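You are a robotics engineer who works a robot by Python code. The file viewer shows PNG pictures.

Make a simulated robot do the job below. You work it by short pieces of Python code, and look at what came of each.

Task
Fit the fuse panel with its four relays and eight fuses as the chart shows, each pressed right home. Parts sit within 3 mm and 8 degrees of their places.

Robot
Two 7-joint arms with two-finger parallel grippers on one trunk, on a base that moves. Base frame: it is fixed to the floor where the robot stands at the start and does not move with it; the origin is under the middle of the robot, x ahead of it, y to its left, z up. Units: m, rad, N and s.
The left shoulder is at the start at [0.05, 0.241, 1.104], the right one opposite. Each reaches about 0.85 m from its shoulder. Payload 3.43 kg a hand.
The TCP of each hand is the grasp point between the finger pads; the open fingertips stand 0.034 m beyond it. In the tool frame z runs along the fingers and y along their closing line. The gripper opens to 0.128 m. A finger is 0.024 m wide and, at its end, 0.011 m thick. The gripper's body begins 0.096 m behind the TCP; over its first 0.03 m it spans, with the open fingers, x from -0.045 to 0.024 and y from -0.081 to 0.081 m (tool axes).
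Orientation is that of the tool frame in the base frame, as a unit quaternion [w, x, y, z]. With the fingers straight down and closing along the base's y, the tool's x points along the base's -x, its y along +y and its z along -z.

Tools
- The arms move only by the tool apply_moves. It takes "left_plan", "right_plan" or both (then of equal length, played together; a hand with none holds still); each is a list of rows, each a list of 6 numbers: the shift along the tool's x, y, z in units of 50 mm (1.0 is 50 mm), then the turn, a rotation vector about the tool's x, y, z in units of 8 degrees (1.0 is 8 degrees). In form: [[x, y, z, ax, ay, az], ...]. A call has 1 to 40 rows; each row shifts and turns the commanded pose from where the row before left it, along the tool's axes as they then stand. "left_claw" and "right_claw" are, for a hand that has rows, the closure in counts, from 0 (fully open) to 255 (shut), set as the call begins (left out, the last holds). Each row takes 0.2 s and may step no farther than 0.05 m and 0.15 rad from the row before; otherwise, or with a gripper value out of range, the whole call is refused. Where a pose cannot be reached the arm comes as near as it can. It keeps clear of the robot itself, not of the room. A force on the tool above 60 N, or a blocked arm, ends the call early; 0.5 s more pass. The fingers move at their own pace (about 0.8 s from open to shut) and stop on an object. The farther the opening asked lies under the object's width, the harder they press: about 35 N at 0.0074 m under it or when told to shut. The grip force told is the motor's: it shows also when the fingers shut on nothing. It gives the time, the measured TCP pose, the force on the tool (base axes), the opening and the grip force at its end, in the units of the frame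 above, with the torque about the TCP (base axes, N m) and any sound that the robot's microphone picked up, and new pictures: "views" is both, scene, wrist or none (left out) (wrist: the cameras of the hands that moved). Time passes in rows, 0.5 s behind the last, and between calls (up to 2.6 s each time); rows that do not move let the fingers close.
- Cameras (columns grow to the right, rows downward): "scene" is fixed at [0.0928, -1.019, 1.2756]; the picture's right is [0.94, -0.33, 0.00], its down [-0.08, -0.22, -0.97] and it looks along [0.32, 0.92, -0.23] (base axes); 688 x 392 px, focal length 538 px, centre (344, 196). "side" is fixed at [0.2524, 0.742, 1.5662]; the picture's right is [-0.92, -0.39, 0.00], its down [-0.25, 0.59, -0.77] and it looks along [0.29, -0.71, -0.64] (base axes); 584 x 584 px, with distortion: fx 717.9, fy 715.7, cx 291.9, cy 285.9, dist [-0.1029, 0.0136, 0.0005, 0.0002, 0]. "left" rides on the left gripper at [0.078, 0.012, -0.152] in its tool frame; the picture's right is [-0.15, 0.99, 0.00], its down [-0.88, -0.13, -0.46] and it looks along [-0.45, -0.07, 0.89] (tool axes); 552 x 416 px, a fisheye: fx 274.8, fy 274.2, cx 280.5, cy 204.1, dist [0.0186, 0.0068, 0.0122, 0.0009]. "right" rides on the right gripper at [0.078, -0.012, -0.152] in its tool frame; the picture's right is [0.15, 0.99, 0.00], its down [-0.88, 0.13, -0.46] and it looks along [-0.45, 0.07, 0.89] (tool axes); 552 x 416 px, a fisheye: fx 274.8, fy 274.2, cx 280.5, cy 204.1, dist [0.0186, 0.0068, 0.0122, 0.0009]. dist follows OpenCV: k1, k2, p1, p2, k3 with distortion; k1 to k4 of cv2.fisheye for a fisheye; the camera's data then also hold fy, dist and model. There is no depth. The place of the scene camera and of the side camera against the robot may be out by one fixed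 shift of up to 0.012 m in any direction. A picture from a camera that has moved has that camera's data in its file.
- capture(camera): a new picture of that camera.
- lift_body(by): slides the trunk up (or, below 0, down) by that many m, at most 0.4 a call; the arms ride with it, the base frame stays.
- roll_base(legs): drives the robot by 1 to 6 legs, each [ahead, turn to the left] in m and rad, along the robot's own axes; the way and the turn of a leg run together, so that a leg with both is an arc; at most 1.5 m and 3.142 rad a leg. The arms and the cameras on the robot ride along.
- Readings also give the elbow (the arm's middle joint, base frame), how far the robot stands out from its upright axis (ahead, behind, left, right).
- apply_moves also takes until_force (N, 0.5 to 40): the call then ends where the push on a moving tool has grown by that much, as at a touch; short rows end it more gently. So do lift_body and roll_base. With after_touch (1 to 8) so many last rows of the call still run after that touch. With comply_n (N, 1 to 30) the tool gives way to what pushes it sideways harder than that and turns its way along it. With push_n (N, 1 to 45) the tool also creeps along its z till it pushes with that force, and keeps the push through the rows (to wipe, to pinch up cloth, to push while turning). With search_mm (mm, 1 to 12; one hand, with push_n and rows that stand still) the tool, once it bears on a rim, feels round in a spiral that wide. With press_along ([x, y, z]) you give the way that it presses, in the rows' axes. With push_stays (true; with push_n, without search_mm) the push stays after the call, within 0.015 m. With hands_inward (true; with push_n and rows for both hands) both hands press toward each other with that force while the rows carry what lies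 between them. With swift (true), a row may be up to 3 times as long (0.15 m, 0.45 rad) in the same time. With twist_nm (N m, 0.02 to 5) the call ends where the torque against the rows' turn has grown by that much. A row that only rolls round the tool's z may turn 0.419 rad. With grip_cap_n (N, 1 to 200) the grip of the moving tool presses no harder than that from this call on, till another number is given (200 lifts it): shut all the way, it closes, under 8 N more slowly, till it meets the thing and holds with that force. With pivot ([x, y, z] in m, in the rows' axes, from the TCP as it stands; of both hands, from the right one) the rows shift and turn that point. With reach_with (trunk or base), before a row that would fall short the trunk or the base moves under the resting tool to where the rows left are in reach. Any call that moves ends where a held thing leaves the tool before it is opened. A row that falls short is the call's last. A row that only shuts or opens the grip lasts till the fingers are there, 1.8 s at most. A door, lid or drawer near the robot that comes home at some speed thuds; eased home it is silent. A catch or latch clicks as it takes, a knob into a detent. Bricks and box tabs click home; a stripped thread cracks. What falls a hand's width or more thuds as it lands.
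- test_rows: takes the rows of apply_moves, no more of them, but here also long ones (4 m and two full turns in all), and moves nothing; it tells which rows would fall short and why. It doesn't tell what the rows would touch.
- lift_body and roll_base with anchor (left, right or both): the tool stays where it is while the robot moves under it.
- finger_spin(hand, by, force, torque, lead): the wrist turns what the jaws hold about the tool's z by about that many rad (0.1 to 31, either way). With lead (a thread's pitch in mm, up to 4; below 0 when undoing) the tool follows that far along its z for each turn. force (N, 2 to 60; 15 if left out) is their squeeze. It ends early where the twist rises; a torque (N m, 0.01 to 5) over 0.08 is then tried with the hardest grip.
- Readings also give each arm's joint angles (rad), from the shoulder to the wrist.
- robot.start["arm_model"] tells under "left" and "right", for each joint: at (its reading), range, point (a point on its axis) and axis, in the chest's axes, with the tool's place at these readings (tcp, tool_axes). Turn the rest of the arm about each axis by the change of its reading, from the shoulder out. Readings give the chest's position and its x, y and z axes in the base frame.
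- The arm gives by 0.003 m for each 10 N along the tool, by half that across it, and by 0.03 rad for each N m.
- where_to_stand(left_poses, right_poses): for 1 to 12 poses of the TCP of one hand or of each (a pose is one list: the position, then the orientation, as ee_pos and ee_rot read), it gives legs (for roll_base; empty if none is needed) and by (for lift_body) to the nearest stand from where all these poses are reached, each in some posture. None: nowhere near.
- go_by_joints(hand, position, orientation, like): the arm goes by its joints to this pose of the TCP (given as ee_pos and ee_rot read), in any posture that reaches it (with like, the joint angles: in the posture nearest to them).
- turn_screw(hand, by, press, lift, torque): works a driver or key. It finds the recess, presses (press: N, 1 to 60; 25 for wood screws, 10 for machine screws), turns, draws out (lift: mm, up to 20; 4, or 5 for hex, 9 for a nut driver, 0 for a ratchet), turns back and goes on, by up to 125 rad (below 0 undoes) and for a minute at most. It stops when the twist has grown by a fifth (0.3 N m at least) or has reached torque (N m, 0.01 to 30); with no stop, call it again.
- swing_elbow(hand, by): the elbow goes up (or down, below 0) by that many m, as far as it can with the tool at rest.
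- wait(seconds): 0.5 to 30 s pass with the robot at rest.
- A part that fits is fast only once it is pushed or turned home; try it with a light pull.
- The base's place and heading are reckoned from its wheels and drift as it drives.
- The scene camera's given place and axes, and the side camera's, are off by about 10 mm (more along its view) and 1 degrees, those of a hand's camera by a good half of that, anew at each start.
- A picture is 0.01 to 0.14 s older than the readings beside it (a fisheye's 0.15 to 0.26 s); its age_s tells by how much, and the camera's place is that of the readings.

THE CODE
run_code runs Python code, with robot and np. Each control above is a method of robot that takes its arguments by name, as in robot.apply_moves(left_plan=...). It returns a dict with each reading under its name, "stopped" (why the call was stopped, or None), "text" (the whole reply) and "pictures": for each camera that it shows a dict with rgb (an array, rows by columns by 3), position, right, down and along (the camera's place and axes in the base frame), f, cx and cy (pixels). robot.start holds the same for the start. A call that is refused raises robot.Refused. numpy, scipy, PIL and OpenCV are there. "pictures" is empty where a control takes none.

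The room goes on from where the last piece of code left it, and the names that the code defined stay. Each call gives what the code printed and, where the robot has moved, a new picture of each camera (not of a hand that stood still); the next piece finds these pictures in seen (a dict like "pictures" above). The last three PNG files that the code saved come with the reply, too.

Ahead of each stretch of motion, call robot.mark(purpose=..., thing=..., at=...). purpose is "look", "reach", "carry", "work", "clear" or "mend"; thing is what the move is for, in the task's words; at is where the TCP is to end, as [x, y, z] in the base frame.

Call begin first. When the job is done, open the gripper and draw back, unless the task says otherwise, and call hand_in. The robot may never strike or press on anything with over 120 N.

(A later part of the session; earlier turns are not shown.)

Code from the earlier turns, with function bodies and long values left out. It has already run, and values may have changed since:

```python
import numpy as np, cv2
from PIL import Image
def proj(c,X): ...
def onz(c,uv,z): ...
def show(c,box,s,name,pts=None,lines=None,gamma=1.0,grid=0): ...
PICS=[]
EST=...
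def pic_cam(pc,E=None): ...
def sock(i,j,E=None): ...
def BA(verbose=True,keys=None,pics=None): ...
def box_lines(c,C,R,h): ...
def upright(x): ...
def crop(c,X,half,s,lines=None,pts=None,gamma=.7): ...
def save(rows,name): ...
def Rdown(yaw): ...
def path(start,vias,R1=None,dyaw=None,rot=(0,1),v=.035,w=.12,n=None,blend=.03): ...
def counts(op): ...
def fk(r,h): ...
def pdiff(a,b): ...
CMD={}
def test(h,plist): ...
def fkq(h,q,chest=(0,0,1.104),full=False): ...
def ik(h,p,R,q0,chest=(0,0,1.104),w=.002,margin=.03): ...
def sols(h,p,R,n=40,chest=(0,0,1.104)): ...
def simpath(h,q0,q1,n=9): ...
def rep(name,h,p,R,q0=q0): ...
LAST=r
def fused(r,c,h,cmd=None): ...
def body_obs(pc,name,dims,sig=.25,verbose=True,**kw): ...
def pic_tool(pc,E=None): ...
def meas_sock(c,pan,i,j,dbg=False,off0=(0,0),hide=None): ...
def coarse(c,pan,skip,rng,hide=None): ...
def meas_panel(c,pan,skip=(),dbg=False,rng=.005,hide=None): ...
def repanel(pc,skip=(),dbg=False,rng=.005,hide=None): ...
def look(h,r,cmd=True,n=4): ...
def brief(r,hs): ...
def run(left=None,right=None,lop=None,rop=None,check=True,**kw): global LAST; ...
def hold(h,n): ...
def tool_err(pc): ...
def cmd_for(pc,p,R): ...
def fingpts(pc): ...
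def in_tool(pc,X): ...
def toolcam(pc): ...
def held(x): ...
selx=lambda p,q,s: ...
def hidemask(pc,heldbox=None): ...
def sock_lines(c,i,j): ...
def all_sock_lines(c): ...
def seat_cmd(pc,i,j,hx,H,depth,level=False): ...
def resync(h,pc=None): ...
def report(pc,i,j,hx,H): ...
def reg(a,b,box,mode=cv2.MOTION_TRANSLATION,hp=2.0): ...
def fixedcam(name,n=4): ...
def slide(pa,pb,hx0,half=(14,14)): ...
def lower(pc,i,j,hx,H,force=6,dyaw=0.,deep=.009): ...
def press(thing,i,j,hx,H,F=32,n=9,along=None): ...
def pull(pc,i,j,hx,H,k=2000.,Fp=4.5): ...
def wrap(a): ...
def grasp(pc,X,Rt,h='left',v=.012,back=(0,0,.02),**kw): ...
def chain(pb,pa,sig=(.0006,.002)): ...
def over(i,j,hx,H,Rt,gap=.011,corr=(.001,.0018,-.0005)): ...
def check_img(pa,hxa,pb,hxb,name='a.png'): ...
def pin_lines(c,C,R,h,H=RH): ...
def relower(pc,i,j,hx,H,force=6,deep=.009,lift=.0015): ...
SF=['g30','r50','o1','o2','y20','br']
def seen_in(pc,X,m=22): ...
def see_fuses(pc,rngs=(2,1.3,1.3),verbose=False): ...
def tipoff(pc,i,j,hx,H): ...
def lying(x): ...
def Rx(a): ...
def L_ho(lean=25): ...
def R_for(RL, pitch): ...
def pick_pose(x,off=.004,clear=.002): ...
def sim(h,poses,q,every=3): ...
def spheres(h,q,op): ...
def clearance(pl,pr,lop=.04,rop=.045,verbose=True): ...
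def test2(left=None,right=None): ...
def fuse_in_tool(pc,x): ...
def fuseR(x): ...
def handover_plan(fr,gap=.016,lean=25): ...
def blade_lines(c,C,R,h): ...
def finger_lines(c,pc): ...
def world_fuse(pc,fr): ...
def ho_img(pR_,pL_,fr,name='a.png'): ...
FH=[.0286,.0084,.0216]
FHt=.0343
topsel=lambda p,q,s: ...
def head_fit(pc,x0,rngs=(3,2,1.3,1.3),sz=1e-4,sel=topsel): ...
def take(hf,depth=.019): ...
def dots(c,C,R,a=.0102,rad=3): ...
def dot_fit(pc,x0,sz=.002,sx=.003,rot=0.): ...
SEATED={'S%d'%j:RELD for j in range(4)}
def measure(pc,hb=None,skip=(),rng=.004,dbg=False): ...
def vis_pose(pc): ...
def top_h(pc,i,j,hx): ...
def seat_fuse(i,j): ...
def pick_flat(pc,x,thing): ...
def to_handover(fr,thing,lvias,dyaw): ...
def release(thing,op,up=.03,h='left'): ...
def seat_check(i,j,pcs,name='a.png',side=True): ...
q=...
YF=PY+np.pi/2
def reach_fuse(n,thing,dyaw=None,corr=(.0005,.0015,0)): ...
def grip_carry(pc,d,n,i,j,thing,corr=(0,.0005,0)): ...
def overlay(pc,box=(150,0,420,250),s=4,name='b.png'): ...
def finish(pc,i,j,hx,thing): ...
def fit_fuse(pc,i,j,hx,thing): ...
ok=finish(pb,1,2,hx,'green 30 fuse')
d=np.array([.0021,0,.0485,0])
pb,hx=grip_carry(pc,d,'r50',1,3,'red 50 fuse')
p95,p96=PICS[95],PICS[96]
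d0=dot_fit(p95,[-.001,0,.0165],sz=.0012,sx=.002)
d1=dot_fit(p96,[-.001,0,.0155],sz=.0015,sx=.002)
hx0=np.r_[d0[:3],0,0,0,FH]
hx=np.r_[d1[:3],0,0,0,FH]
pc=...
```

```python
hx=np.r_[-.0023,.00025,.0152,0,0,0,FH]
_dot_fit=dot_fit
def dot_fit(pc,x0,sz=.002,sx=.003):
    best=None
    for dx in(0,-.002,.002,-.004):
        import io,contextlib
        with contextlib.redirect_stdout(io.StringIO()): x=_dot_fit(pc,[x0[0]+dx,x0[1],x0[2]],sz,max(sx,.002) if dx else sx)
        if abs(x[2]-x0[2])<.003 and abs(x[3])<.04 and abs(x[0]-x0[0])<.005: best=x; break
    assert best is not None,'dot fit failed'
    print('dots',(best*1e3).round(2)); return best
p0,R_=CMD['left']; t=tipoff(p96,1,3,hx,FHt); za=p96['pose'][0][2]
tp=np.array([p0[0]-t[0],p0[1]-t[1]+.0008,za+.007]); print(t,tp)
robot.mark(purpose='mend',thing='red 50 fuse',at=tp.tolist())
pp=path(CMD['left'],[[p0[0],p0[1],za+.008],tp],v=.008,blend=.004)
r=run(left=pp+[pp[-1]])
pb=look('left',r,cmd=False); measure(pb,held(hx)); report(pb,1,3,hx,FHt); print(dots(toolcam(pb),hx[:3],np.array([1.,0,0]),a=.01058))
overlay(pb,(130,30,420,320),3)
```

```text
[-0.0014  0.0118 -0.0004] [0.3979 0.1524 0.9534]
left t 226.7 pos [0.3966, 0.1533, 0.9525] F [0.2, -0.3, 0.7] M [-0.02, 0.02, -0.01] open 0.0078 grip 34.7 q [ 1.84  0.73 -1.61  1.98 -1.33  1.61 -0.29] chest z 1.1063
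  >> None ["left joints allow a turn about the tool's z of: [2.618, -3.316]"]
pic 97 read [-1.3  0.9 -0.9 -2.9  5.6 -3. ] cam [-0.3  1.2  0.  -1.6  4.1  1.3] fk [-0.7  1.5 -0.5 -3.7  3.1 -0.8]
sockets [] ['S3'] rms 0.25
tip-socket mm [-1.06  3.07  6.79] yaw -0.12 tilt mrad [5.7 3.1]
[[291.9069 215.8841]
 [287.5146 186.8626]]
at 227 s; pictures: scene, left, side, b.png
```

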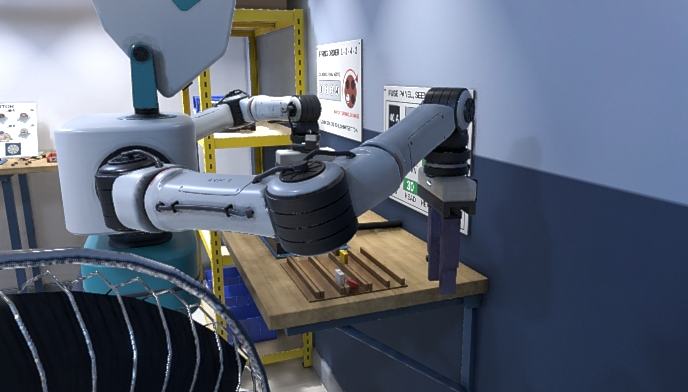

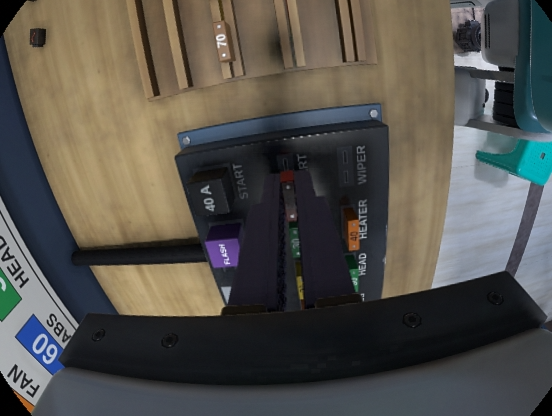

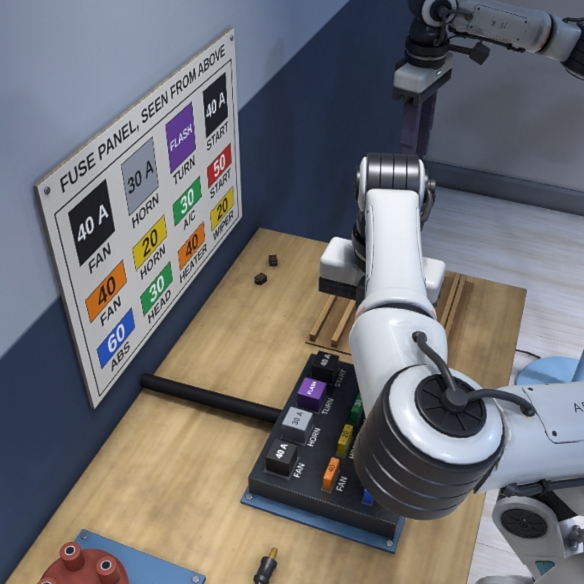

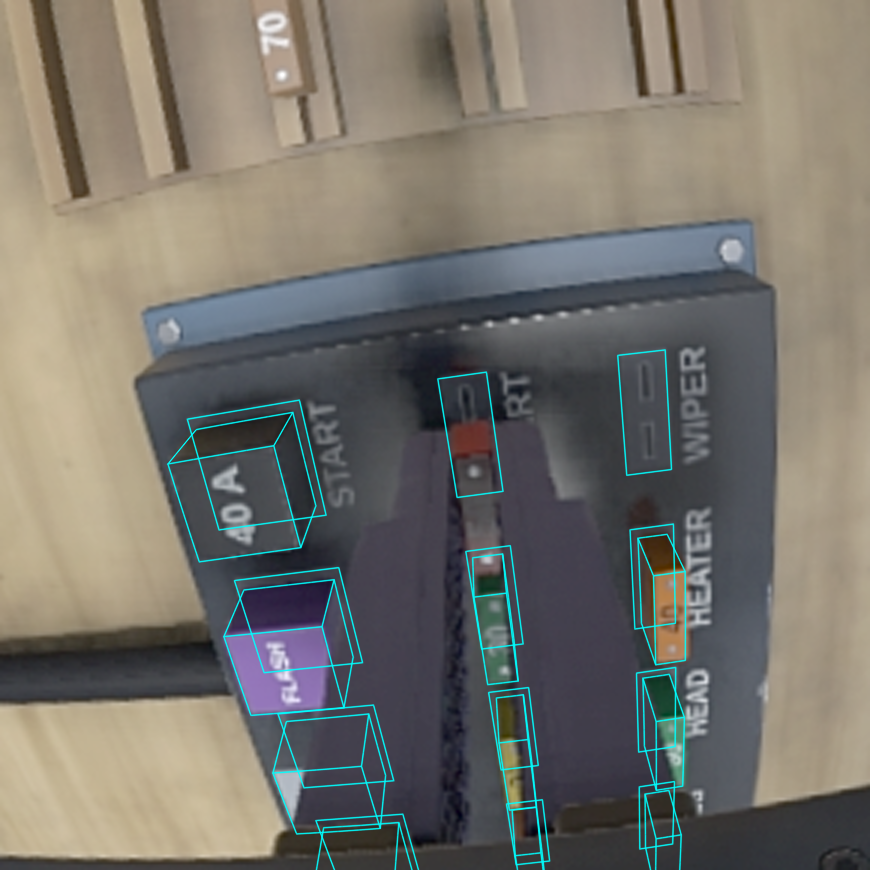

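```python
def blob(c,X,rad=7):
    g=c['rgb'].astype(float)[...,0]; u=proj(c,X)[0]
    if min(u)<rad+2 or u[0]>550-rad or u[1]>414-rad: return None
    for it in range(3):
        x,y=u.round().astype(int); w=g[y-rad:y+rad+1,x-rad:x+rad+1]; Y,Xg=np.mgrid[-rad:rad+1,-rad:rad+1]; rr=np.hypot(Xg,Y)
        bg=np.median(w[(rr>rad-1.5)&(rr<=rad)]); fg=np.median(w[rr<2.1])
        if fg-bg<15: return None
        m=np.clip((w-bg)/(fg-bg)*2-.5,0,1)*(rr<rad-.9); u=np.array([x+(m*Xg).sum()/m.sum(),y+(m*Y).sum()/m.sum()])
    return u
p89,p82=PICS[89],PICS[82]
o=[(pic_cam(p89),np.array([130+141/3-.5,30+171/3-.5])),(pic_cam(p96),np.array([130+157/3-.5,30+311/3-.5]))]
EST[('p','sc1')]=onz(*o[0],.8675)[0]; EST[('p','sc2')]=onz(pic_cam(p89),(130+712/3-.5,30+78/3-.5),.8675)[0]
def see_screws(pc,sig=.3):
    got=[]
    for k in(('p','sc1'),('p','sc2')):
        u=blob(pic_cam(pc),EST[k])
        if u is not None and np.linalg.norm(u-proj(pic_cam(pc),EST[k])[0])<4: pc['obs'][k]=np.r_[u,sig]; got.append(k[1])
    return got
for n in(82,83,84,85,86,89,90,91,92,93,96,97): print(n,see_screws(PICS[n]),end='; ')
SD=BA(False); print(EST[('p','sc1')],EST[('p','sc2')],SD[('p','sc1')])
for n in(82,83,85,86,89,90,92,93,96,97):
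    pc=PICS[n]; print(n,[(proj(pic_cam(pc),EST[k])[0]-pc['obs'][k][:2]).round(2) for k in(('p','sc1'),('p','sc2')) if k in pc['obs']])
_measure=measure
def measure(pc,hb=None,**kw):
    see_screws(pc); _measure(pc,hb,**kw)
body_obs(pb,'F22',SEATED['F22'],sig=.35,rngs=(2,1.3)); measure(pb,held(hx),dbg=True); report(pb,1,3,hx,FHt); report(p96,1,3,hx,FHt)
```

```text
82 ['sc1', 'sc2']; 83 ['sc1', 'sc2']; 84 ['sc1', 'sc2']; 85 ['sc1', 'sc2']; 86 ['sc1', 'sc2']; 89 ['sc1', 'sc2']; 90 ['sc1', 'sc2']; 91 ['sc1', 'sc2']; 92 ['sc1', 'sc2']; 93 ['sc1', 'sc2']; 96 ['sc1', 'sc2']; 97 ['sc1', 'sc2']; [0.4823 0.1202 0.8697] [0.3182 0.115  0.8682] [0.0005 0.0004 0.001 ]
82 [array([ 0.86, -0.3 ]), array([ 0.23, -0.32])]
83 [array([ 0.1 , -0.05]), array([-0.07,  0.16])]
85 [array([ 0.16, -0.19]), array([-0.1 , -0.19])]
86 [array([ 0.49, -0.27]), array([-0.08,  0.11])]
89 [array([-0.55, -0.08]), array([0.07, 0.02])]
90 [array([ 0.05, -0.07]), array([0.17, 0.07])]
92 [array([-0.11, -0.04]), array([0.03, 0.01])]
93 [array([0.57, 0.15]), array([-0.23,  0.25])]
96 [array([-0.34,  0.34]), array([-0.02, -0.24])]
97 [array([-0.13,  0.52]), array([0.04, 0.13])]
F22 97 [-0.  -0.2  0.  17.1]
coarse [0. 0.]
2 3 [-0.04 -0.51] 0.88 8.0 2.3
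sockets [] ['S3'] rms 0.62
tip-socket mm [-0.74  3.8   6.53] yaw -0.13 tilt mrad [5.4 1.6]
tip-socket mm [-0.91 11.75  0.03] yaw -0.13 tilt mrad [-2.4 -3.7]
at 227 s; pictures: none, as the robot has not moved
```

```python
robot.mark(purpose='carry',thing='red 50 fuse',at=(sock(1,3)+[0,0,.037]).tolist())
ok=finish(pb,1,3,hx,'red 50 fuse')
if ok: pc,d=reach_fuse('y20','yellow 20 fuse in the rack',corr=(.001,.001,0))
```

```text
left t 229.0 pos [0.3971, 0.1499, 0.9437] F [-0.3, 1.2, 0.2] M [0.02, 0.03, 0.02] open 0.0078 grip 34.9 q [ 1.82  0.71 -1.62  1.98 -1.35  1.6  -0.28] chest z 1.1063
  >> stopped in row 9 (left hand): the force on the tool changed by as much as was asked; the commanded pose now lies on the row's line, as far along as the tool got ["left joints allow a turn about the tool's z of: [2.618, -3.316]", "stopped in row 9 (left hand): the force on the tool changed by as much as was asked; the commanded pose now lies on the row's line, as far along as the tool got"]
pic 98 read [-1.7  1.3  5.8  1.3  7.1 -3. ] cam [-0.3  0.   4.7  2.6  7.1  2.9] fk [-1.1  1.3  4.8  0.3  5.4 -1.6]
sockets [(2, 3)] ['S3'] rms 0.52
tip-socket mm [-0.06 -1.37 -3.52] yaw -0.05 tilt mrad [ 7.6 -1.7]
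left t 230.9 pos [0.3976, 0.15, 0.9339] F [-4.3, 6.6, 27.2] M [0.06, 0.19, 0.03] open 0.0078 grip 35.3 q [ 1.8   0.71 -1.63  1.98 -1.38  1.59 -0.27] chest z 1.1068
  >> None ["left joints allow a turn about the tool's z of: [2.618, -3.316]", 'heard: snap']
pic 99 read [-1.2  1.4 -9.3  2.8  2.9 -0.2] cam [-0.9  0.8 -7.3  4.2  2.   4.6] fk [-1.2  1.8 -9.6  2.4  2.7  1.3]
sockets [(2, 3)] ['S3'] rms 0.37
tip-socket mm [  0.03  -1.27 -11.94] yaw 0.05 tilt mrad [ 3.5 -3.1]
top over panel mm [ 0.14 -1.52 22.41]
left t 232.4 pos [0.3979, 0.1501, 0.934] F [-1.4, 2.8, -0.2] M [-0.06, -0.01, 0.02] open 0.0078 grip 35.3 q [ 1.8   0.71 -1.63  1.98 -1.37  1.59 -0.27] chest z 1.1066
  >> None ["left joints allow a turn about the tool's z of: [2.618, -3.316]"]
pic 100 read [ -0.9   1.5 -22.8   1.3   7.1   2.6] cam [ -0.3   0.5 -23.4   1.8   8.8   3.4] fk [ -0.6  -0.3 -22.5   2.    8.6   0.7]
sockets [(2, 3)] ['S3'] rms 0.41
tip-socket mm [ -0.09  -1.19 -12.04] yaw 0.04 tilt mrad [ 9.5 -1.7]
top over panel mm [ 0.28 -1.52 22.54]
ok True
left t 234.7 pos [0.3971, 0.1479, 0.9644] F [-0.4, 0.4, 0.1] M [0.01, -0.01, 0.01] open 0.022 grip 0.0 q [ 1.85  0.71 -1.58  1.96 -1.31  1.64 -0.27] chest z 1.1067
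  >> None ["left joints allow a turn about the tool's z of: [2.793, -3.316]"]
pic 101 read [-1.7 -0.7  0.7  1.4 -1.4 -0.2] cam [ 0.3 -1.8  0.4 -2.2 -0.9  2.8] fk [-0.3 -2.1  1.5 -1.4 -2.1  1.5]
sockets [(2, 3)] ['F11', 'F12', 'F13'] rms 0.21
(1, 3) top-socket mm [ 0.33  1.05 17.14] yaw -0.3
clear [0.29 0.23 0.14 0.13] 
ql [ 1.81  0.2  -1.61  1.56 -1.34  1.59 -0.19] qr [ 1.68  0.98 -1.36  1.6  -1.5   1.86 -2.34]
left t 236.5 pos [0.4326, -0.0034, 0.9492] F [-0.6, -0.4, 0.4] M [-0.03, 0.03, -0.04] open 0.022 grip 0.0 q [ 1.8   0.2  -1.61  1.57 -1.35  1.58 -0.18] chest z 1.1073
  >> None ["left joints allow a turn about the tool's z of: [2.793, -3.84]"]
pic 102 read [-0.8  1.1  0.6  1.4 -1.4 -0.2] cam [-0.3  0.5 -1.  -0.3  1.2  2.9] fk [-1.2  1.5 -1.   3.  -1.7 -0.3]
y20 102 [-0.  -0.4 -0.  13.6]
[]
y20 102 [-0.  -0.  -0.  13.2]
dots [ 1.37 -0.41 49.76  0.32]
in tool [ 1.615  -0.2925 48.9591] [ 0.4324 -0.0056  0.9006  0.0285]
at 237 s; pictures: scene, left, side, b.png, a.png
```

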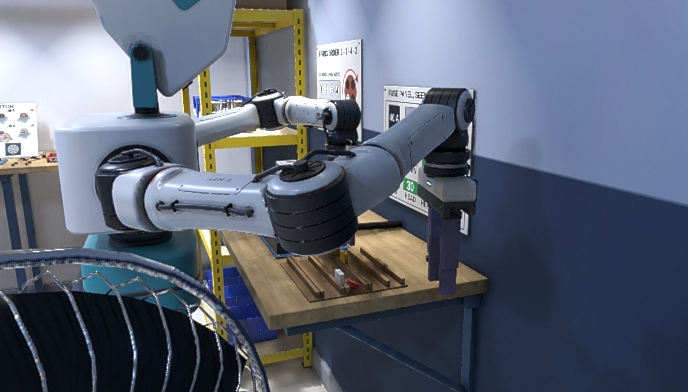

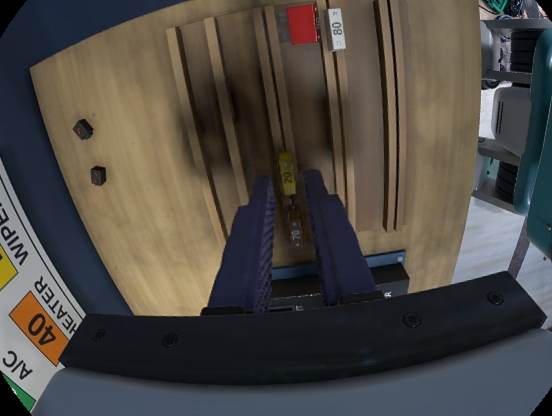

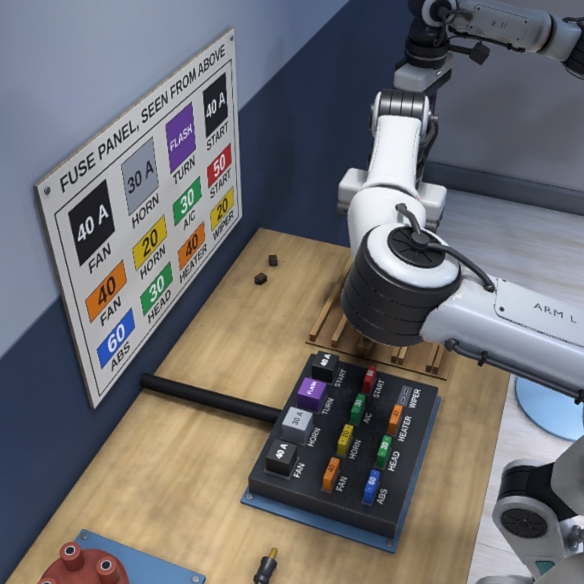

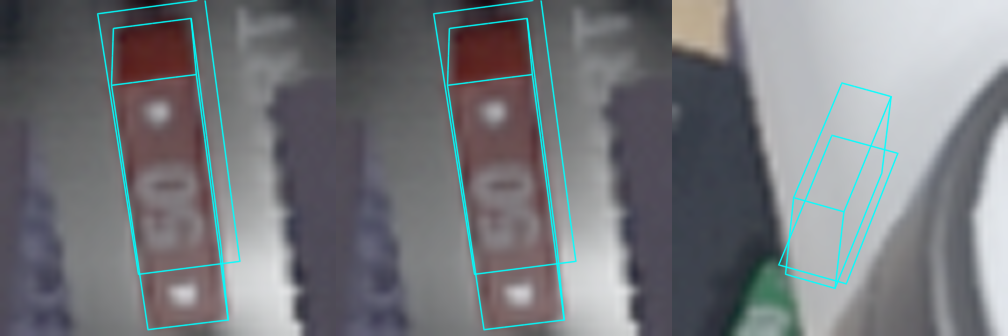

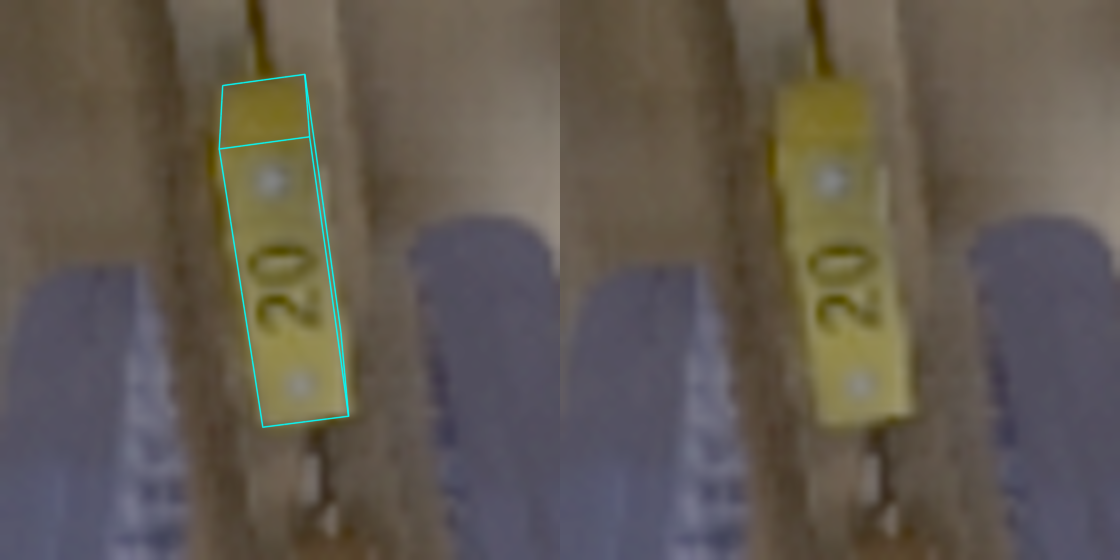

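```python
p101=PICS[101]
save([seat_check(1,3,[p101]),seat_check(1,2,[PICS[93]]),seat_check(2,2,[PICS[86]])],'c.png')
d=np.array([.0012,-.0004,.0492,0])
def grip_carry(pc,d,n,i,j,thing,corr=(0,.0005,0)):
    p0,R0=CMD['left']; tp=p0+R0@[d[0],d[1]-.0002,d[2]-.0185]
    r=run(left=path(CMD['left'],[tp+[0,0,.018],tp],v=.012))
    r=run(left=hold('left',3),lop=0.,check=False); assert .006<r['left_opening']<.0095
    a=look('left',r,cmd=False); SF.remove(n)
    d0=dot_fit(a,[-.0005,0,.0178],sz=.0012,sx=.001); hx0=np.array([*d0[:3],0,0,0,*FH])
    robot.mark(purpose='carry',thing=thing,at=(sock(i,j)+[0,0,.04]).tolist())
    Rt=Rdown(YF); tp=over(i,j,hx0,FHt,Rt,gap=.007,corr=corr); p0=CMD['left'][0]; assert .952<tp[2]<.962
    pp=path(CMD['left'],[[p0[0],p0[1],.99],[tp[0],tp[1],.995],tp],Rt,v=.04,blend=.025)
    r=run(left=pp+[pp[-1]])
    b=look('left',r,cmd=False)
    d1=dot_fit(b,d0[:3],sz=.0005,sx=.0005); hx=np.array([*d1[:3],0,0,0,*FH])
    measure(b,held(hx)); report(b,i,j,hx,FHt); check_img(a,hx0,b,hx)
    return b,hx
EST[('body','F13')]=np.r_[sock(1,3)+[0,0,.0213],EST['pan'][3]]
pb,hx=grip_carry(pc,d,'y20',2,3,'yellow 20 fuse',corr=(0,-.0005,0)); overlay(pb,(130,30,420,320),3)
```

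```text
(1, 3) top-socket mm [ 0.21 -0.72 21.3 ] yaw -0.3
(1, 2) top-socket mm [ 0.38  0.46 20.8 ] yaw -0.1
(2, 2) top-socket mm [-0.02  0.6  21.12] yaw -0.4
left t 238.0 pos [0.433, -0.0052, 0.9184] F [-1.0, -0.3, -0.7] M [-0.01, 0.0, -0.02] open 0.022 grip 0.0 q [ 1.75  0.2  -1.65  1.58 -1.39  1.53 -0.17] chest z 1.1073
  >> None ["left joints allow a turn about the tool's z of: [2.793, -3.665]"]
left t 239.1 pos [0.434, -0.0062, 0.9163] F [-1.4, 0.0, -0.1] M [-0.02, -0.04, -0.01] open 0.0078 grip 34.6 q [ 1.75  0.2  -1.65  1.58 -1.39  1.53 -0.18] chest z 1.1073
  >> None ["left joints allow a turn about the tool's z of: [2.793, -3.665]"]
pic 103 read [-0.1 -0.5 -1.6  1.4 -1.4 -0.2] cam [ 0.1 -0.1 -1.3 -1.6  0.6  2.3] fk [-1.3  1.1 -0.9  1.4 -1.  -2.8]
dots [-0.06  0.23 16.12  3.12]
left t 241.5 pos [0.3519, 0.1508, 0.9579] F [0.4, 0.0, 0.1] M [-0.04, -0.01, 0.02] open 0.0078 grip 34.4 q [ 1.84  0.76 -1.56  2.14 -1.3   1.63 -0.15] chest z 1.1059
  >> None ["left joints allow a turn about the tool's z of: [2.793, -3.491]"]
pic 104 read [ 0.4  0.3  2.6 -0.1  5.7 -0.2] cam [ 0.7 -2.2  1.7  1.3  7.2  2.5] fk [-1.3 -0.6  0.8  1.1  7.9  0.6]
dots [-0.37  0.33 16.32 -1.62]
sockets [] ['S1', 'S2', 'S3', 'F13'] rms 0.51
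tip-socket mm [-0.93 -1.68  9.48] yaw -0.04 tilt mrad [10.1 -1.7]
at 241 s; pictures: scene, left, side, c.png, a.png, b.png
```

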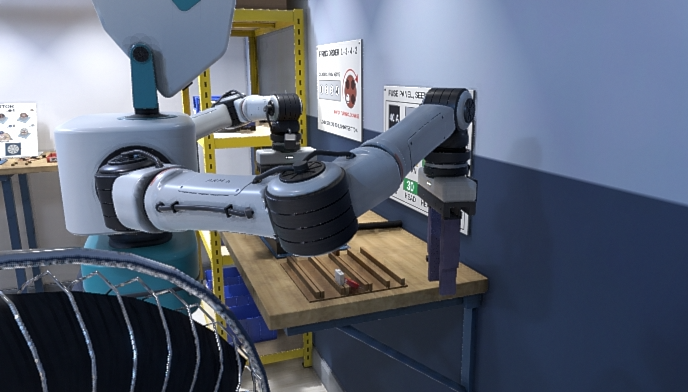

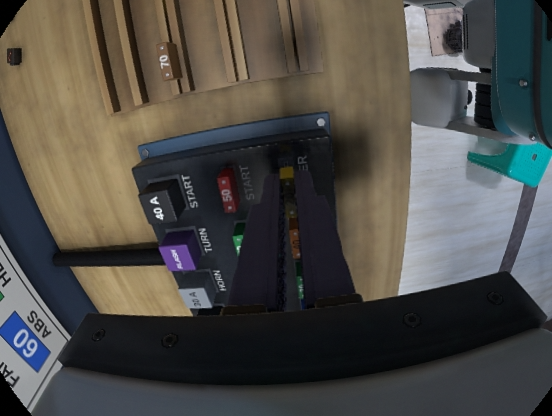

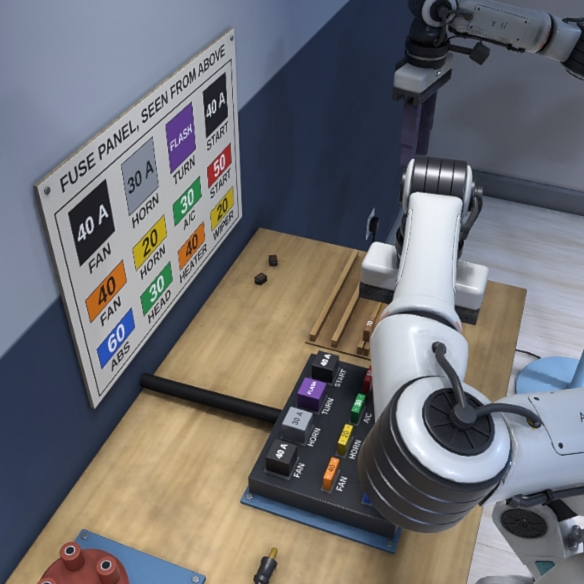

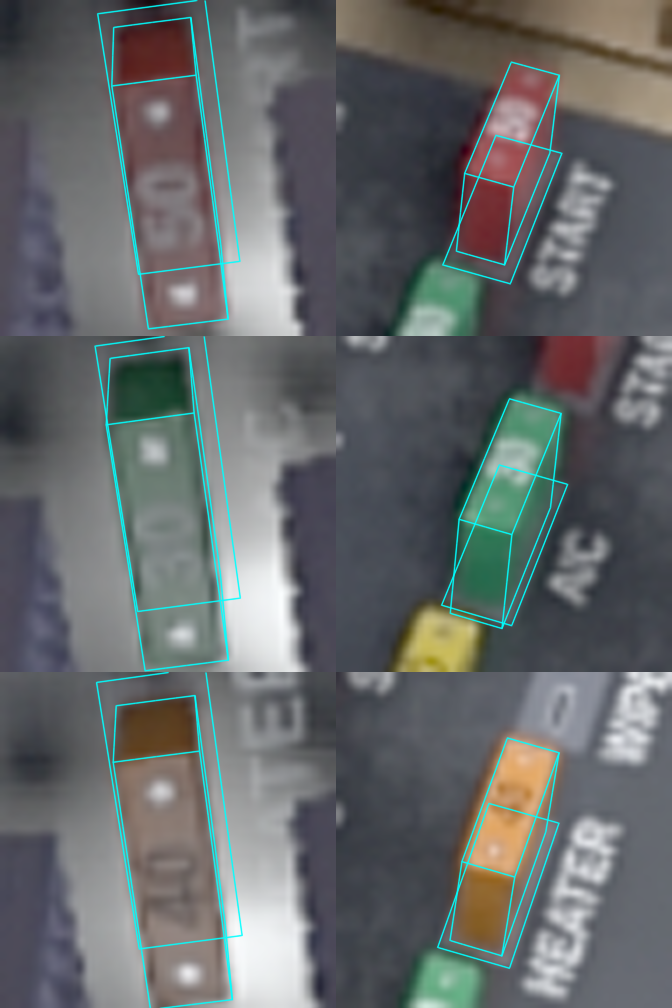

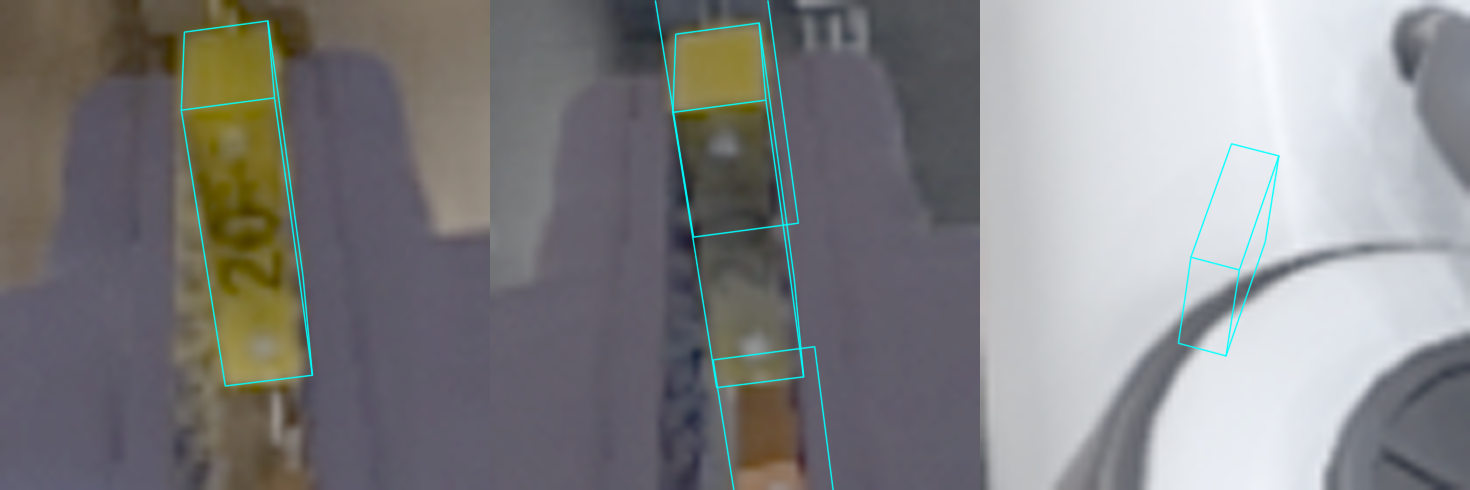

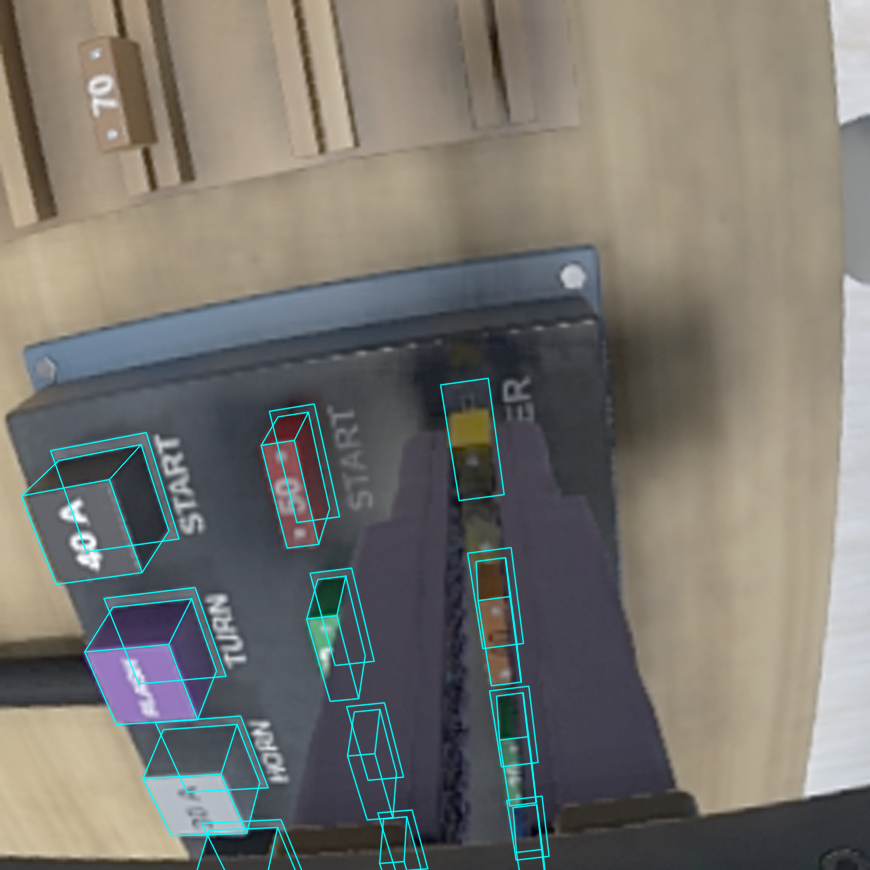

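```python
import inspect
print(CMD['left'], hx, sock(2,3))
print({k:LAST[k] for k in LAST if k not in ('pictures','text')})
```

```text
(array([0.3515, 0.1505, 0.9553]), array([[ 0.0313, -0.9995,  0.    ],
       [-0.9995, -0.0313, -0.    ],
       [-0.    ,  0.    , -1.    ]])) [-0.0004  0.0003  0.0163  0.      0.      0.      0.0286  0.0084  0.0216] [0.3513 0.1511 0.8979]
{'stopped': None, 'time': 241.5, 'left_ee_pos': [0.3519, 0.1508, 0.9579], 'left_ee_rot': [0.002, 0.718, -0.696, -0.002], 'left_contact_force': [0.4, 0.0, 0.1], 'left_moment': [-0.04, -0.01, 0.02], 'left_opening': 0.0078, 'left_gripper_force': 34.4, 'left_joint angles': [1.836, 0.761, -1.557, 2.142, -1.295, 1.634, -0.148], 'left_elbow': [0.2786, 0.4378, 1.1688], 'right_ee_pos': [0.4799, -0.3347, 0.9771], 'right_ee_rot': [-0.001, 0.089, 0.996, 0.002], 'right_contact_force': [0.6, -0.4, -0.9], 'right_moment': [0.01, 0.0, -0.02], 'right_opening': 0.0438, 'right_gripper_force': 0.1, 'right_joint angles': [1.667, 0.99, -1.365, 1.604, -1.501, 1.855, -2.332], 'right_elbow': [0.2376, -0.4897, 1.1255], "left joints allow a turn about the tool's z of": [2.793, -3.491], 'trunk travel left (down, up)': [-0.278, 0.123], 'robot x, y, heading': [0.0004, 0.0021, 0.001], 'stands out': [0.527, 0.28, 0.499, 0.555], 'chest position': [-0.0004, 0.0001, 1.1059], 'chest axes': [[1.0, 0.0, 0.0], [0.0, 1.0, 0.0], [0.0, 0.0, 1.0]]}
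at 241 s; pictures: none, as the robot has not moved
```

```python
ok=finish(pb,2,3,hx,'yellow 20 fuse')
```

```text
left t 243.6 pos [0.3524, 0.151, 0.9451] F [0.9, -2.6, -1.0] M [-0.14, 0.03, 0.02] open 0.0078 grip 34.9 q [ 1.81  0.77 -1.57  2.15 -1.33  1.61 -0.15] chest z 1.1059
  >> stopped in row 8 (left hand): the force on the tool changed by as much as was asked; the commanded pose now lies on the row's line, as far along as the tool got ["left joints allow a turn about the tool's z of: [2.793, -3.491]", "stopped in row 8 (left hand): the force on the tool changed by as much as was asked; the commanded pose now lies on the row's line, as far along as the tool got"]
pic 105 read [-0.  -1.2  8.3 -1.5  7.  -0.2] cam [ 1.1 -1.8  7.9 -3.8  8.2  1.6] fk [-0.7 -1.   8.2 -5.1  6.1  0.5]
sockets [] ['S2', 'S3', 'F13'] rms 0.31
tip-socket mm [-0.23 -0.05 -2.44] yaw -0.04 tilt mrad [9.6 2.7]
ON RIM though centred
ok False
at 244 s; pictures: scene, left, side
```

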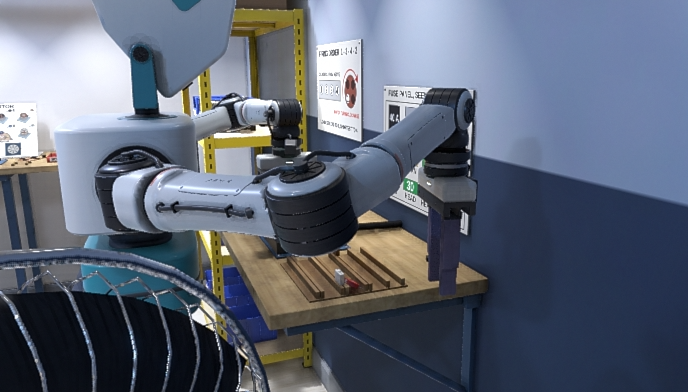

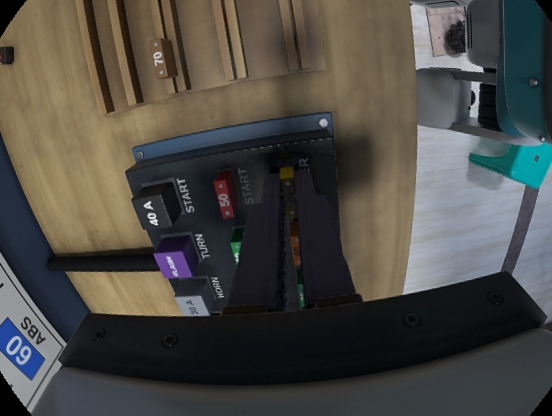

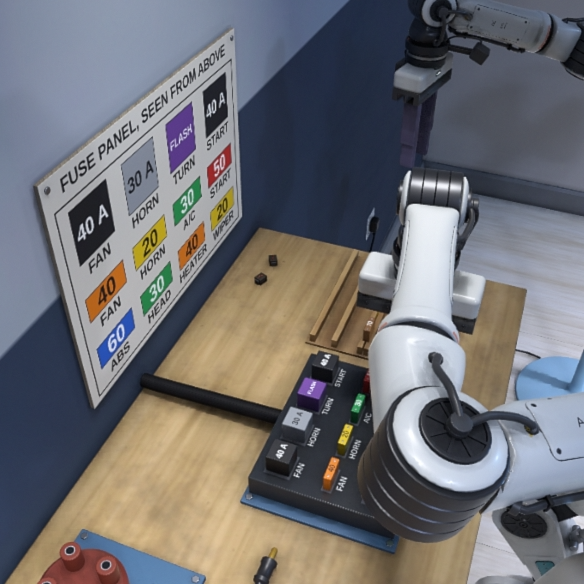

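```python
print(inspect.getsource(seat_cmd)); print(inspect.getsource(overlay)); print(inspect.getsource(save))
q=look('left',LAST,cmd=False); measure(q,held(hx)); report(q,2,3,hx,FHt)
print(seat_cmd(q,2,3,hx,FHt,.003), q['pose'][0], FHt)
from PIL import Image
im=Image.fromarray(seen['left']['rgb']).crop((220,120,360,260)).resize((840,840),Image.LANCZOS); im.save('z.png')
```

```text
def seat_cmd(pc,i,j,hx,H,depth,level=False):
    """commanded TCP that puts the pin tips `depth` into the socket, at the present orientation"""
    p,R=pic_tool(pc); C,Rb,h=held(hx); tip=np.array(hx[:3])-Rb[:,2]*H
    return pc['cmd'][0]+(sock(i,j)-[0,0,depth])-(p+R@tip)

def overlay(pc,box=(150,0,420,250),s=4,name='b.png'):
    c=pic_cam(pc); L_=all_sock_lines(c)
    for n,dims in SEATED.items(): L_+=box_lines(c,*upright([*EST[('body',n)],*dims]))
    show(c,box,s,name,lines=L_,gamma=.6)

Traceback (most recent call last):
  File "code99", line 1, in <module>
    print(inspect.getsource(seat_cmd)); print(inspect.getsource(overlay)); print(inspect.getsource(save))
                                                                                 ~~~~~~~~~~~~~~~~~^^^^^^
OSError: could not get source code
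at 244 s; pictures: none, as the robot has not moved
```

```python
q=look('left',LAST,cmd=False); q['cmd']=CMD['left']; measure(q,held(hx)); report(q,2,3,hx,FHt)
print(seat_cmd(q,2,3,hx,FHt,.003), q['pose'][0], FHt)
from PIL import Image
a_=np.array(seen['left']['rgb']).astype(float)/255
im=Image.fromarray((a_**.6*255).astype(np.uint8)).crop((220,120,360,260)).resize((840,840),Image.LANCZOS); im.save('z.png')
overlay(q,box=(200,100,380,280),s=5)
```

```text
pic 106 read [-0.  -1.2  0.2 -1.5  7.  -0.2] cam [ 1.1 -1.8 -0.2 -3.8  8.2  1.6] fk [-0.7 -1.   0.1 -5.1  6.1  0.5]
sockets [] ['S2', 'S3', 'F13'] rms 0.28
tip-socket mm [-0.21 -0.04 -2.45] yaw -0.04 tilt mrad [9.5 2.7]
[0.3526 0.1523 0.9444] [0.3529 0.1507 0.9449] 0.0343
at 244 s; pictures: z.png, b.png
```

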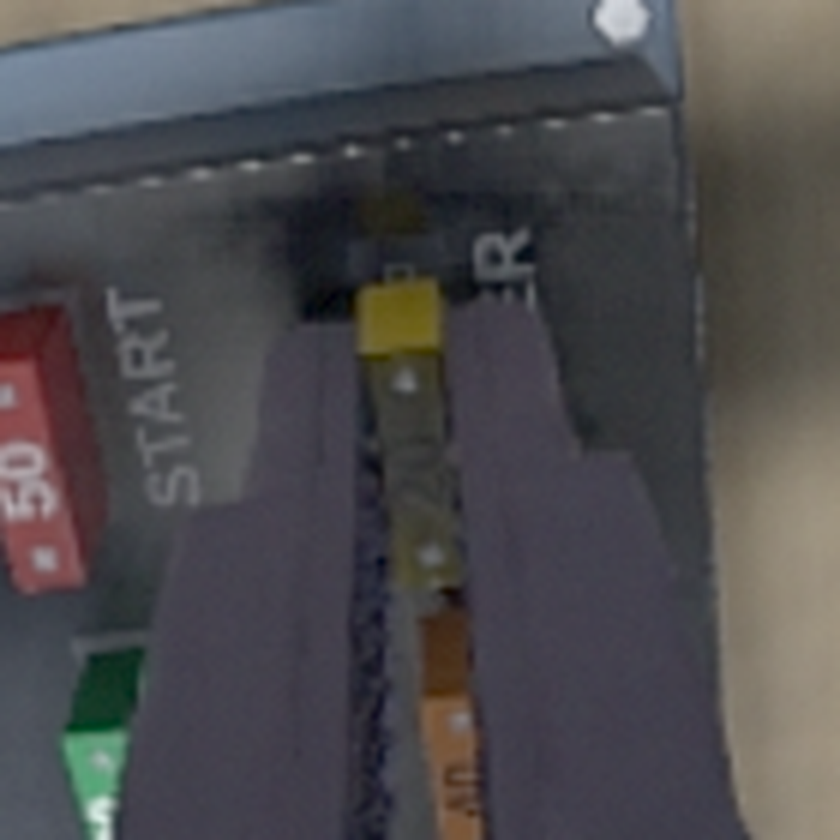

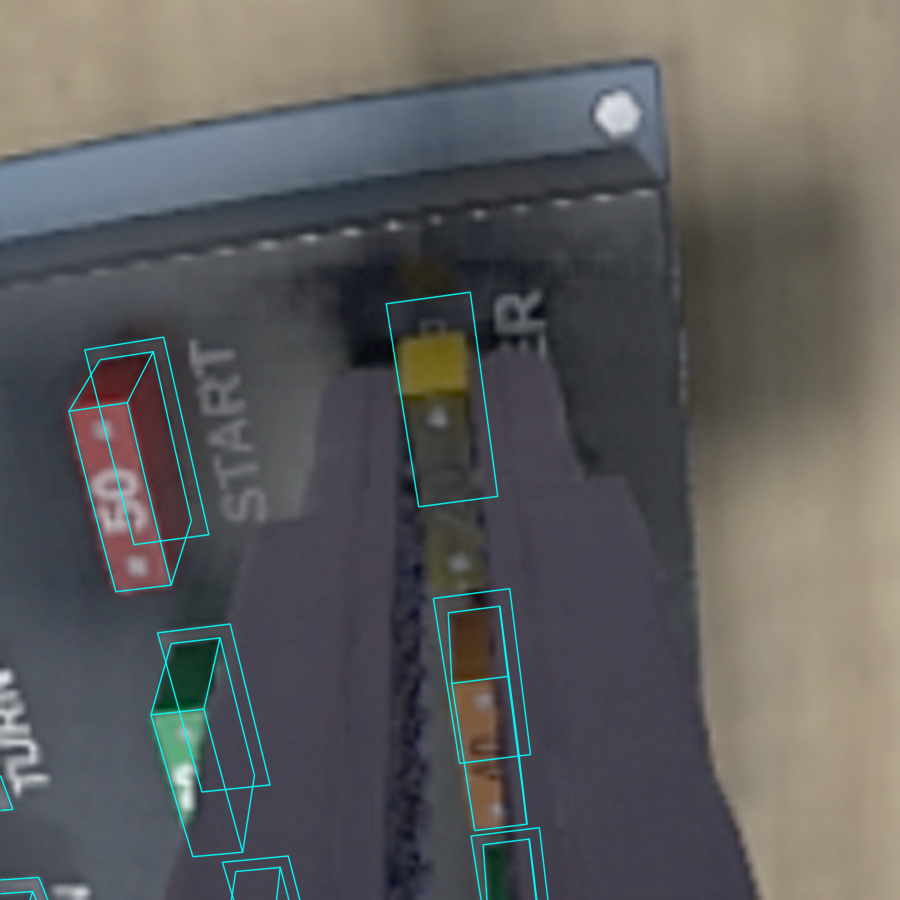

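```python
p0,R_=CMD['left']
robot.mark(purpose='carry',thing='yellow 20 fuse',at=[0.3524,0.1513,0.939])
t1=np.array([0.3525,0.1513,p0[2]-.0007]); t2=t1-[0,0,.006]
pp=[CMD['left'],(t1,R_)]+[(p,R_) for p in np.linspace(t1,t2,5)[1:]]
r=run(left=pp,until_force=6,check=False)
q=look('left',r,cmd=False)
if r['stopped']:
    CMD['left']=(np.r_[t1[:2],q['pose'][0][2]],R_)
q['cmd']=CMD['left']
measure(q,held(hx)); report(q,2,3,hx,FHt)
```

```text
left t 245.0 pos [0.3516, 0.1512, 0.9431] F [-0.8, -3.2, -3.7] M [-0.09, 0.04, 0.01] open 0.0078 grip 35.4 q [ 1.8   0.77 -1.57  2.15 -1.33  1.61 -0.15] chest z 1.1058
  >> stopped in row 5 (left hand): the force on the tool changed by as much as was asked; the commanded pose now lies on the row's line, as far along as the tool got ["left joints allow a turn about the tool's z of: [2.793, -3.142]", "stopped in row 5 (left hand): the force on the tool changed by as much as was asked; the commanded pose now lies on the row's line, as far along as the tool got"]
pic 107 read [-0.9 -0.1  4.9 -3.   8.4 -0.2] cam [ 0.  -0.1  5.3 -2.7  9.   1.9] fk [-1.3 -0.1  3.9 -2.6  8.5 -2.7]
sockets [] ['S2', 'S3', 'F13'] rms 0.5
tip-socket mm [-0.3   0.04 -4.85] yaw -0.08 tilt mrad [11.7  1.7]
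at 245 s; pictures: scene, side
```

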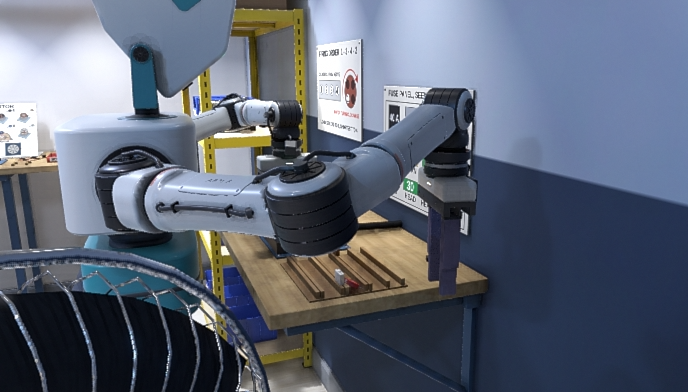

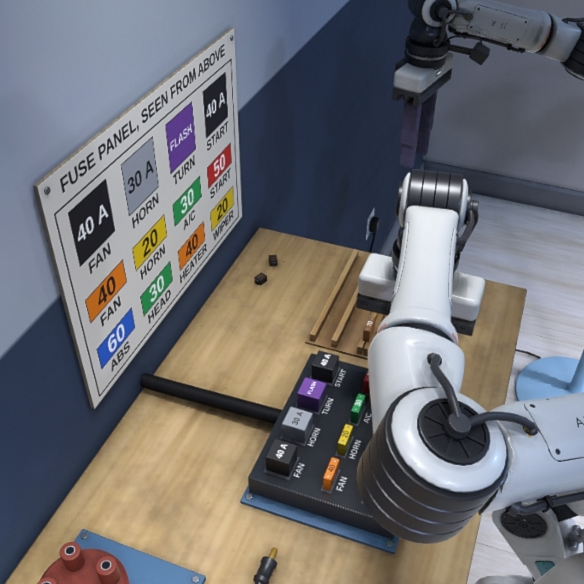

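```python
thing='yellow 20 fuse'
a=press(thing,2,3,hx,FHt,F=28); ha=top_h(a,2,3,hx)
print('snap' in LAST['text'])
if 'snap' in LAST['text']:
    b=pull(a,2,3,hx,FHt,k=2120.,Fp=1.6); hb=top_h(b,2,3,hx); print(hb-ha)
```

```text
left t 247.0 pos [0.351, 0.1516, 0.9359] F [-4.2, 1.5, 25.2] M [0.09, 0.23, -0.01] open 0.0078 grip 34.8 q [ 1.79  0.77 -1.58  2.15 -1.36  1.61 -0.15] chest z 1.1061
  >> None ["left joints allow a turn about the tool's z of: [2.793, -3.142]", 'heard: snap']
pic 108 read [-1.5  0.3 -7.4  1.3  4.3 -0.2] cam [-0.  -1.  -7.6  0.5  5.4  2. ] fk [-1.4  0.1 -9.   1.6  7.9  1.7]
sockets [] ['S2', 'S3', 'F13'] rms 0.13
tip-socket mm [ -0.19  -0.24 -11.81] yaw 0.0 tilt mrad [ 6.8 -1.2]
top over panel mm [ 0.03 -0.34 22.43]
True
left t 248.5 pos [0.351, 0.1518, 0.936] F [-0.1, -2.1, 0.3] M [-0.08, 0.0, 0.05] open 0.0078 grip 34.5 q [ 1.78  0.77 -1.57  2.16 -1.35  1.61 -0.15] chest z 1.1063
  >> None ["left joints allow a turn about the tool's z of: [2.793, -3.142]"]
pic 109 read [ -1.5   0.5 -19.9  -1.5   7.   -0.2] cam [  0.5  -0.6 -20.   -2.4   7.    2.9] fk [ -1.1  -0.3 -20.7  -2.3   7.7  -0.2]
sockets [] ['S2', 'S3', 'F13'] rms 1.38
tip-socket mm [ -0.29  -0.13 -12.02] yaw -0.05 tilt mrad [10.3  1.7]
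top over panel mm [ 0.45 -0.31 22.7 ]
0.00026393043910855063
at 249 s; pictures: scene, left, side
```

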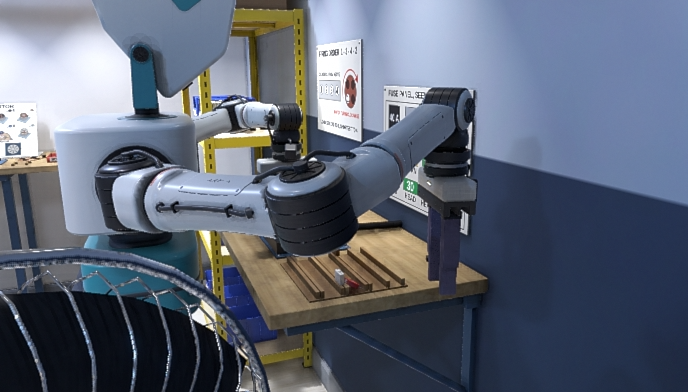

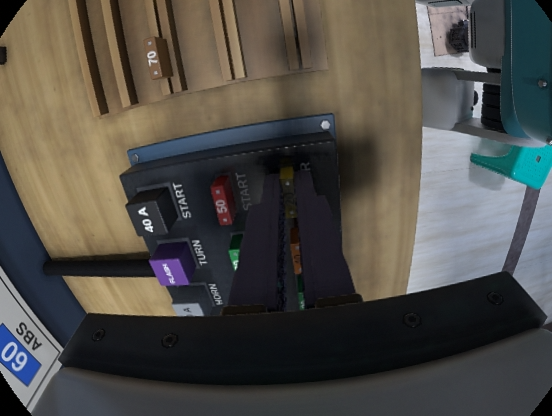

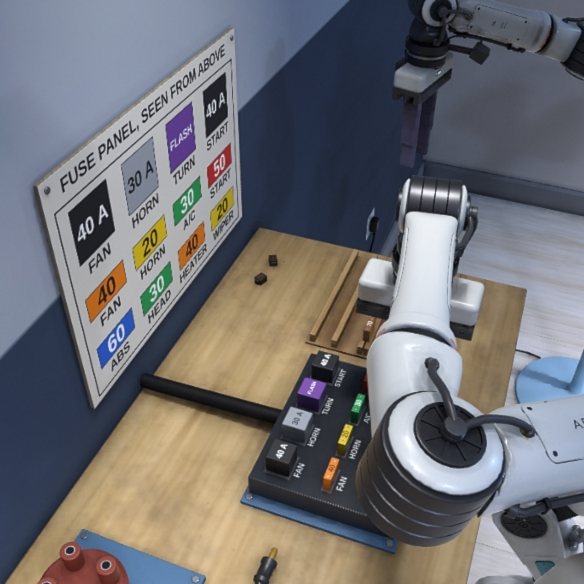

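```python
c=pic_cam(a)
L_=all_sock_lines(c)
L_+=box_lines(c,*upright([*(sock(2,3)+[0,0,.021]),EST['pan'][3],.0084,.0286,.021]))
L_+=box_lines(c,*upright([*EST[('body','F13')],*SEATED['F13']]))
L_+=box_lines(c,*upright([*EST[('body','F22')],*SEATED['F22']]))
show(c,(200,140,340,280),7,'b.png',lines=L_,gamma=.5)
show(c,(200,140,340,280),7,'z.png',lines=[],gamma=.5)
for n in SEATED: 
    i,j=int(n[1]),int(n[2]) if len(n)>2 else (0,0)
    print(n,EST[('body',n)].round(4),SEATED[n])
```

```text
S0 [0.4505 0.3043 0.9229 0.0263] [0.0272, 0.0272, 0.0242]
S1 [0.4522 0.2545 0.9223 0.032 ] [0.0272, 0.0272, 0.0242]
S2 [0.4538 0.2046 0.9225 0.023 ] [0.0272, 0.0272, 0.0242]
S3 [0.4554 0.1544 0.9225 0.0411] [0.0272, 0.0272, 0.0242]
F21 [0.3482 0.2509 0.919  0.0321] [0.0084, 0.0286, 0.021]
F20 [0.3467 0.3015 0.92   0.0353] [0.0084, 0.0286, 0.021]
F11 [0.3941 0.2524 0.9192 0.0299] [0.0084, 0.0286, 0.021]
F10 [0.3929 0.3025 0.9197 0.0316] [0.0084, 0.0286, 0.021]
F22 [0.3497 0.2015 0.9192 0.0313] [0.0084, 0.0286, 0.021]
F12 [0.3959 0.2025 0.9189 0.0288] [0.0084, 0.0286, 0.021]
F13 [0.3974 0.1521 0.9189 0.0234] [0.0084, 0.0286, 0.021]
at 249 s; pictures: b.png, z.png
```

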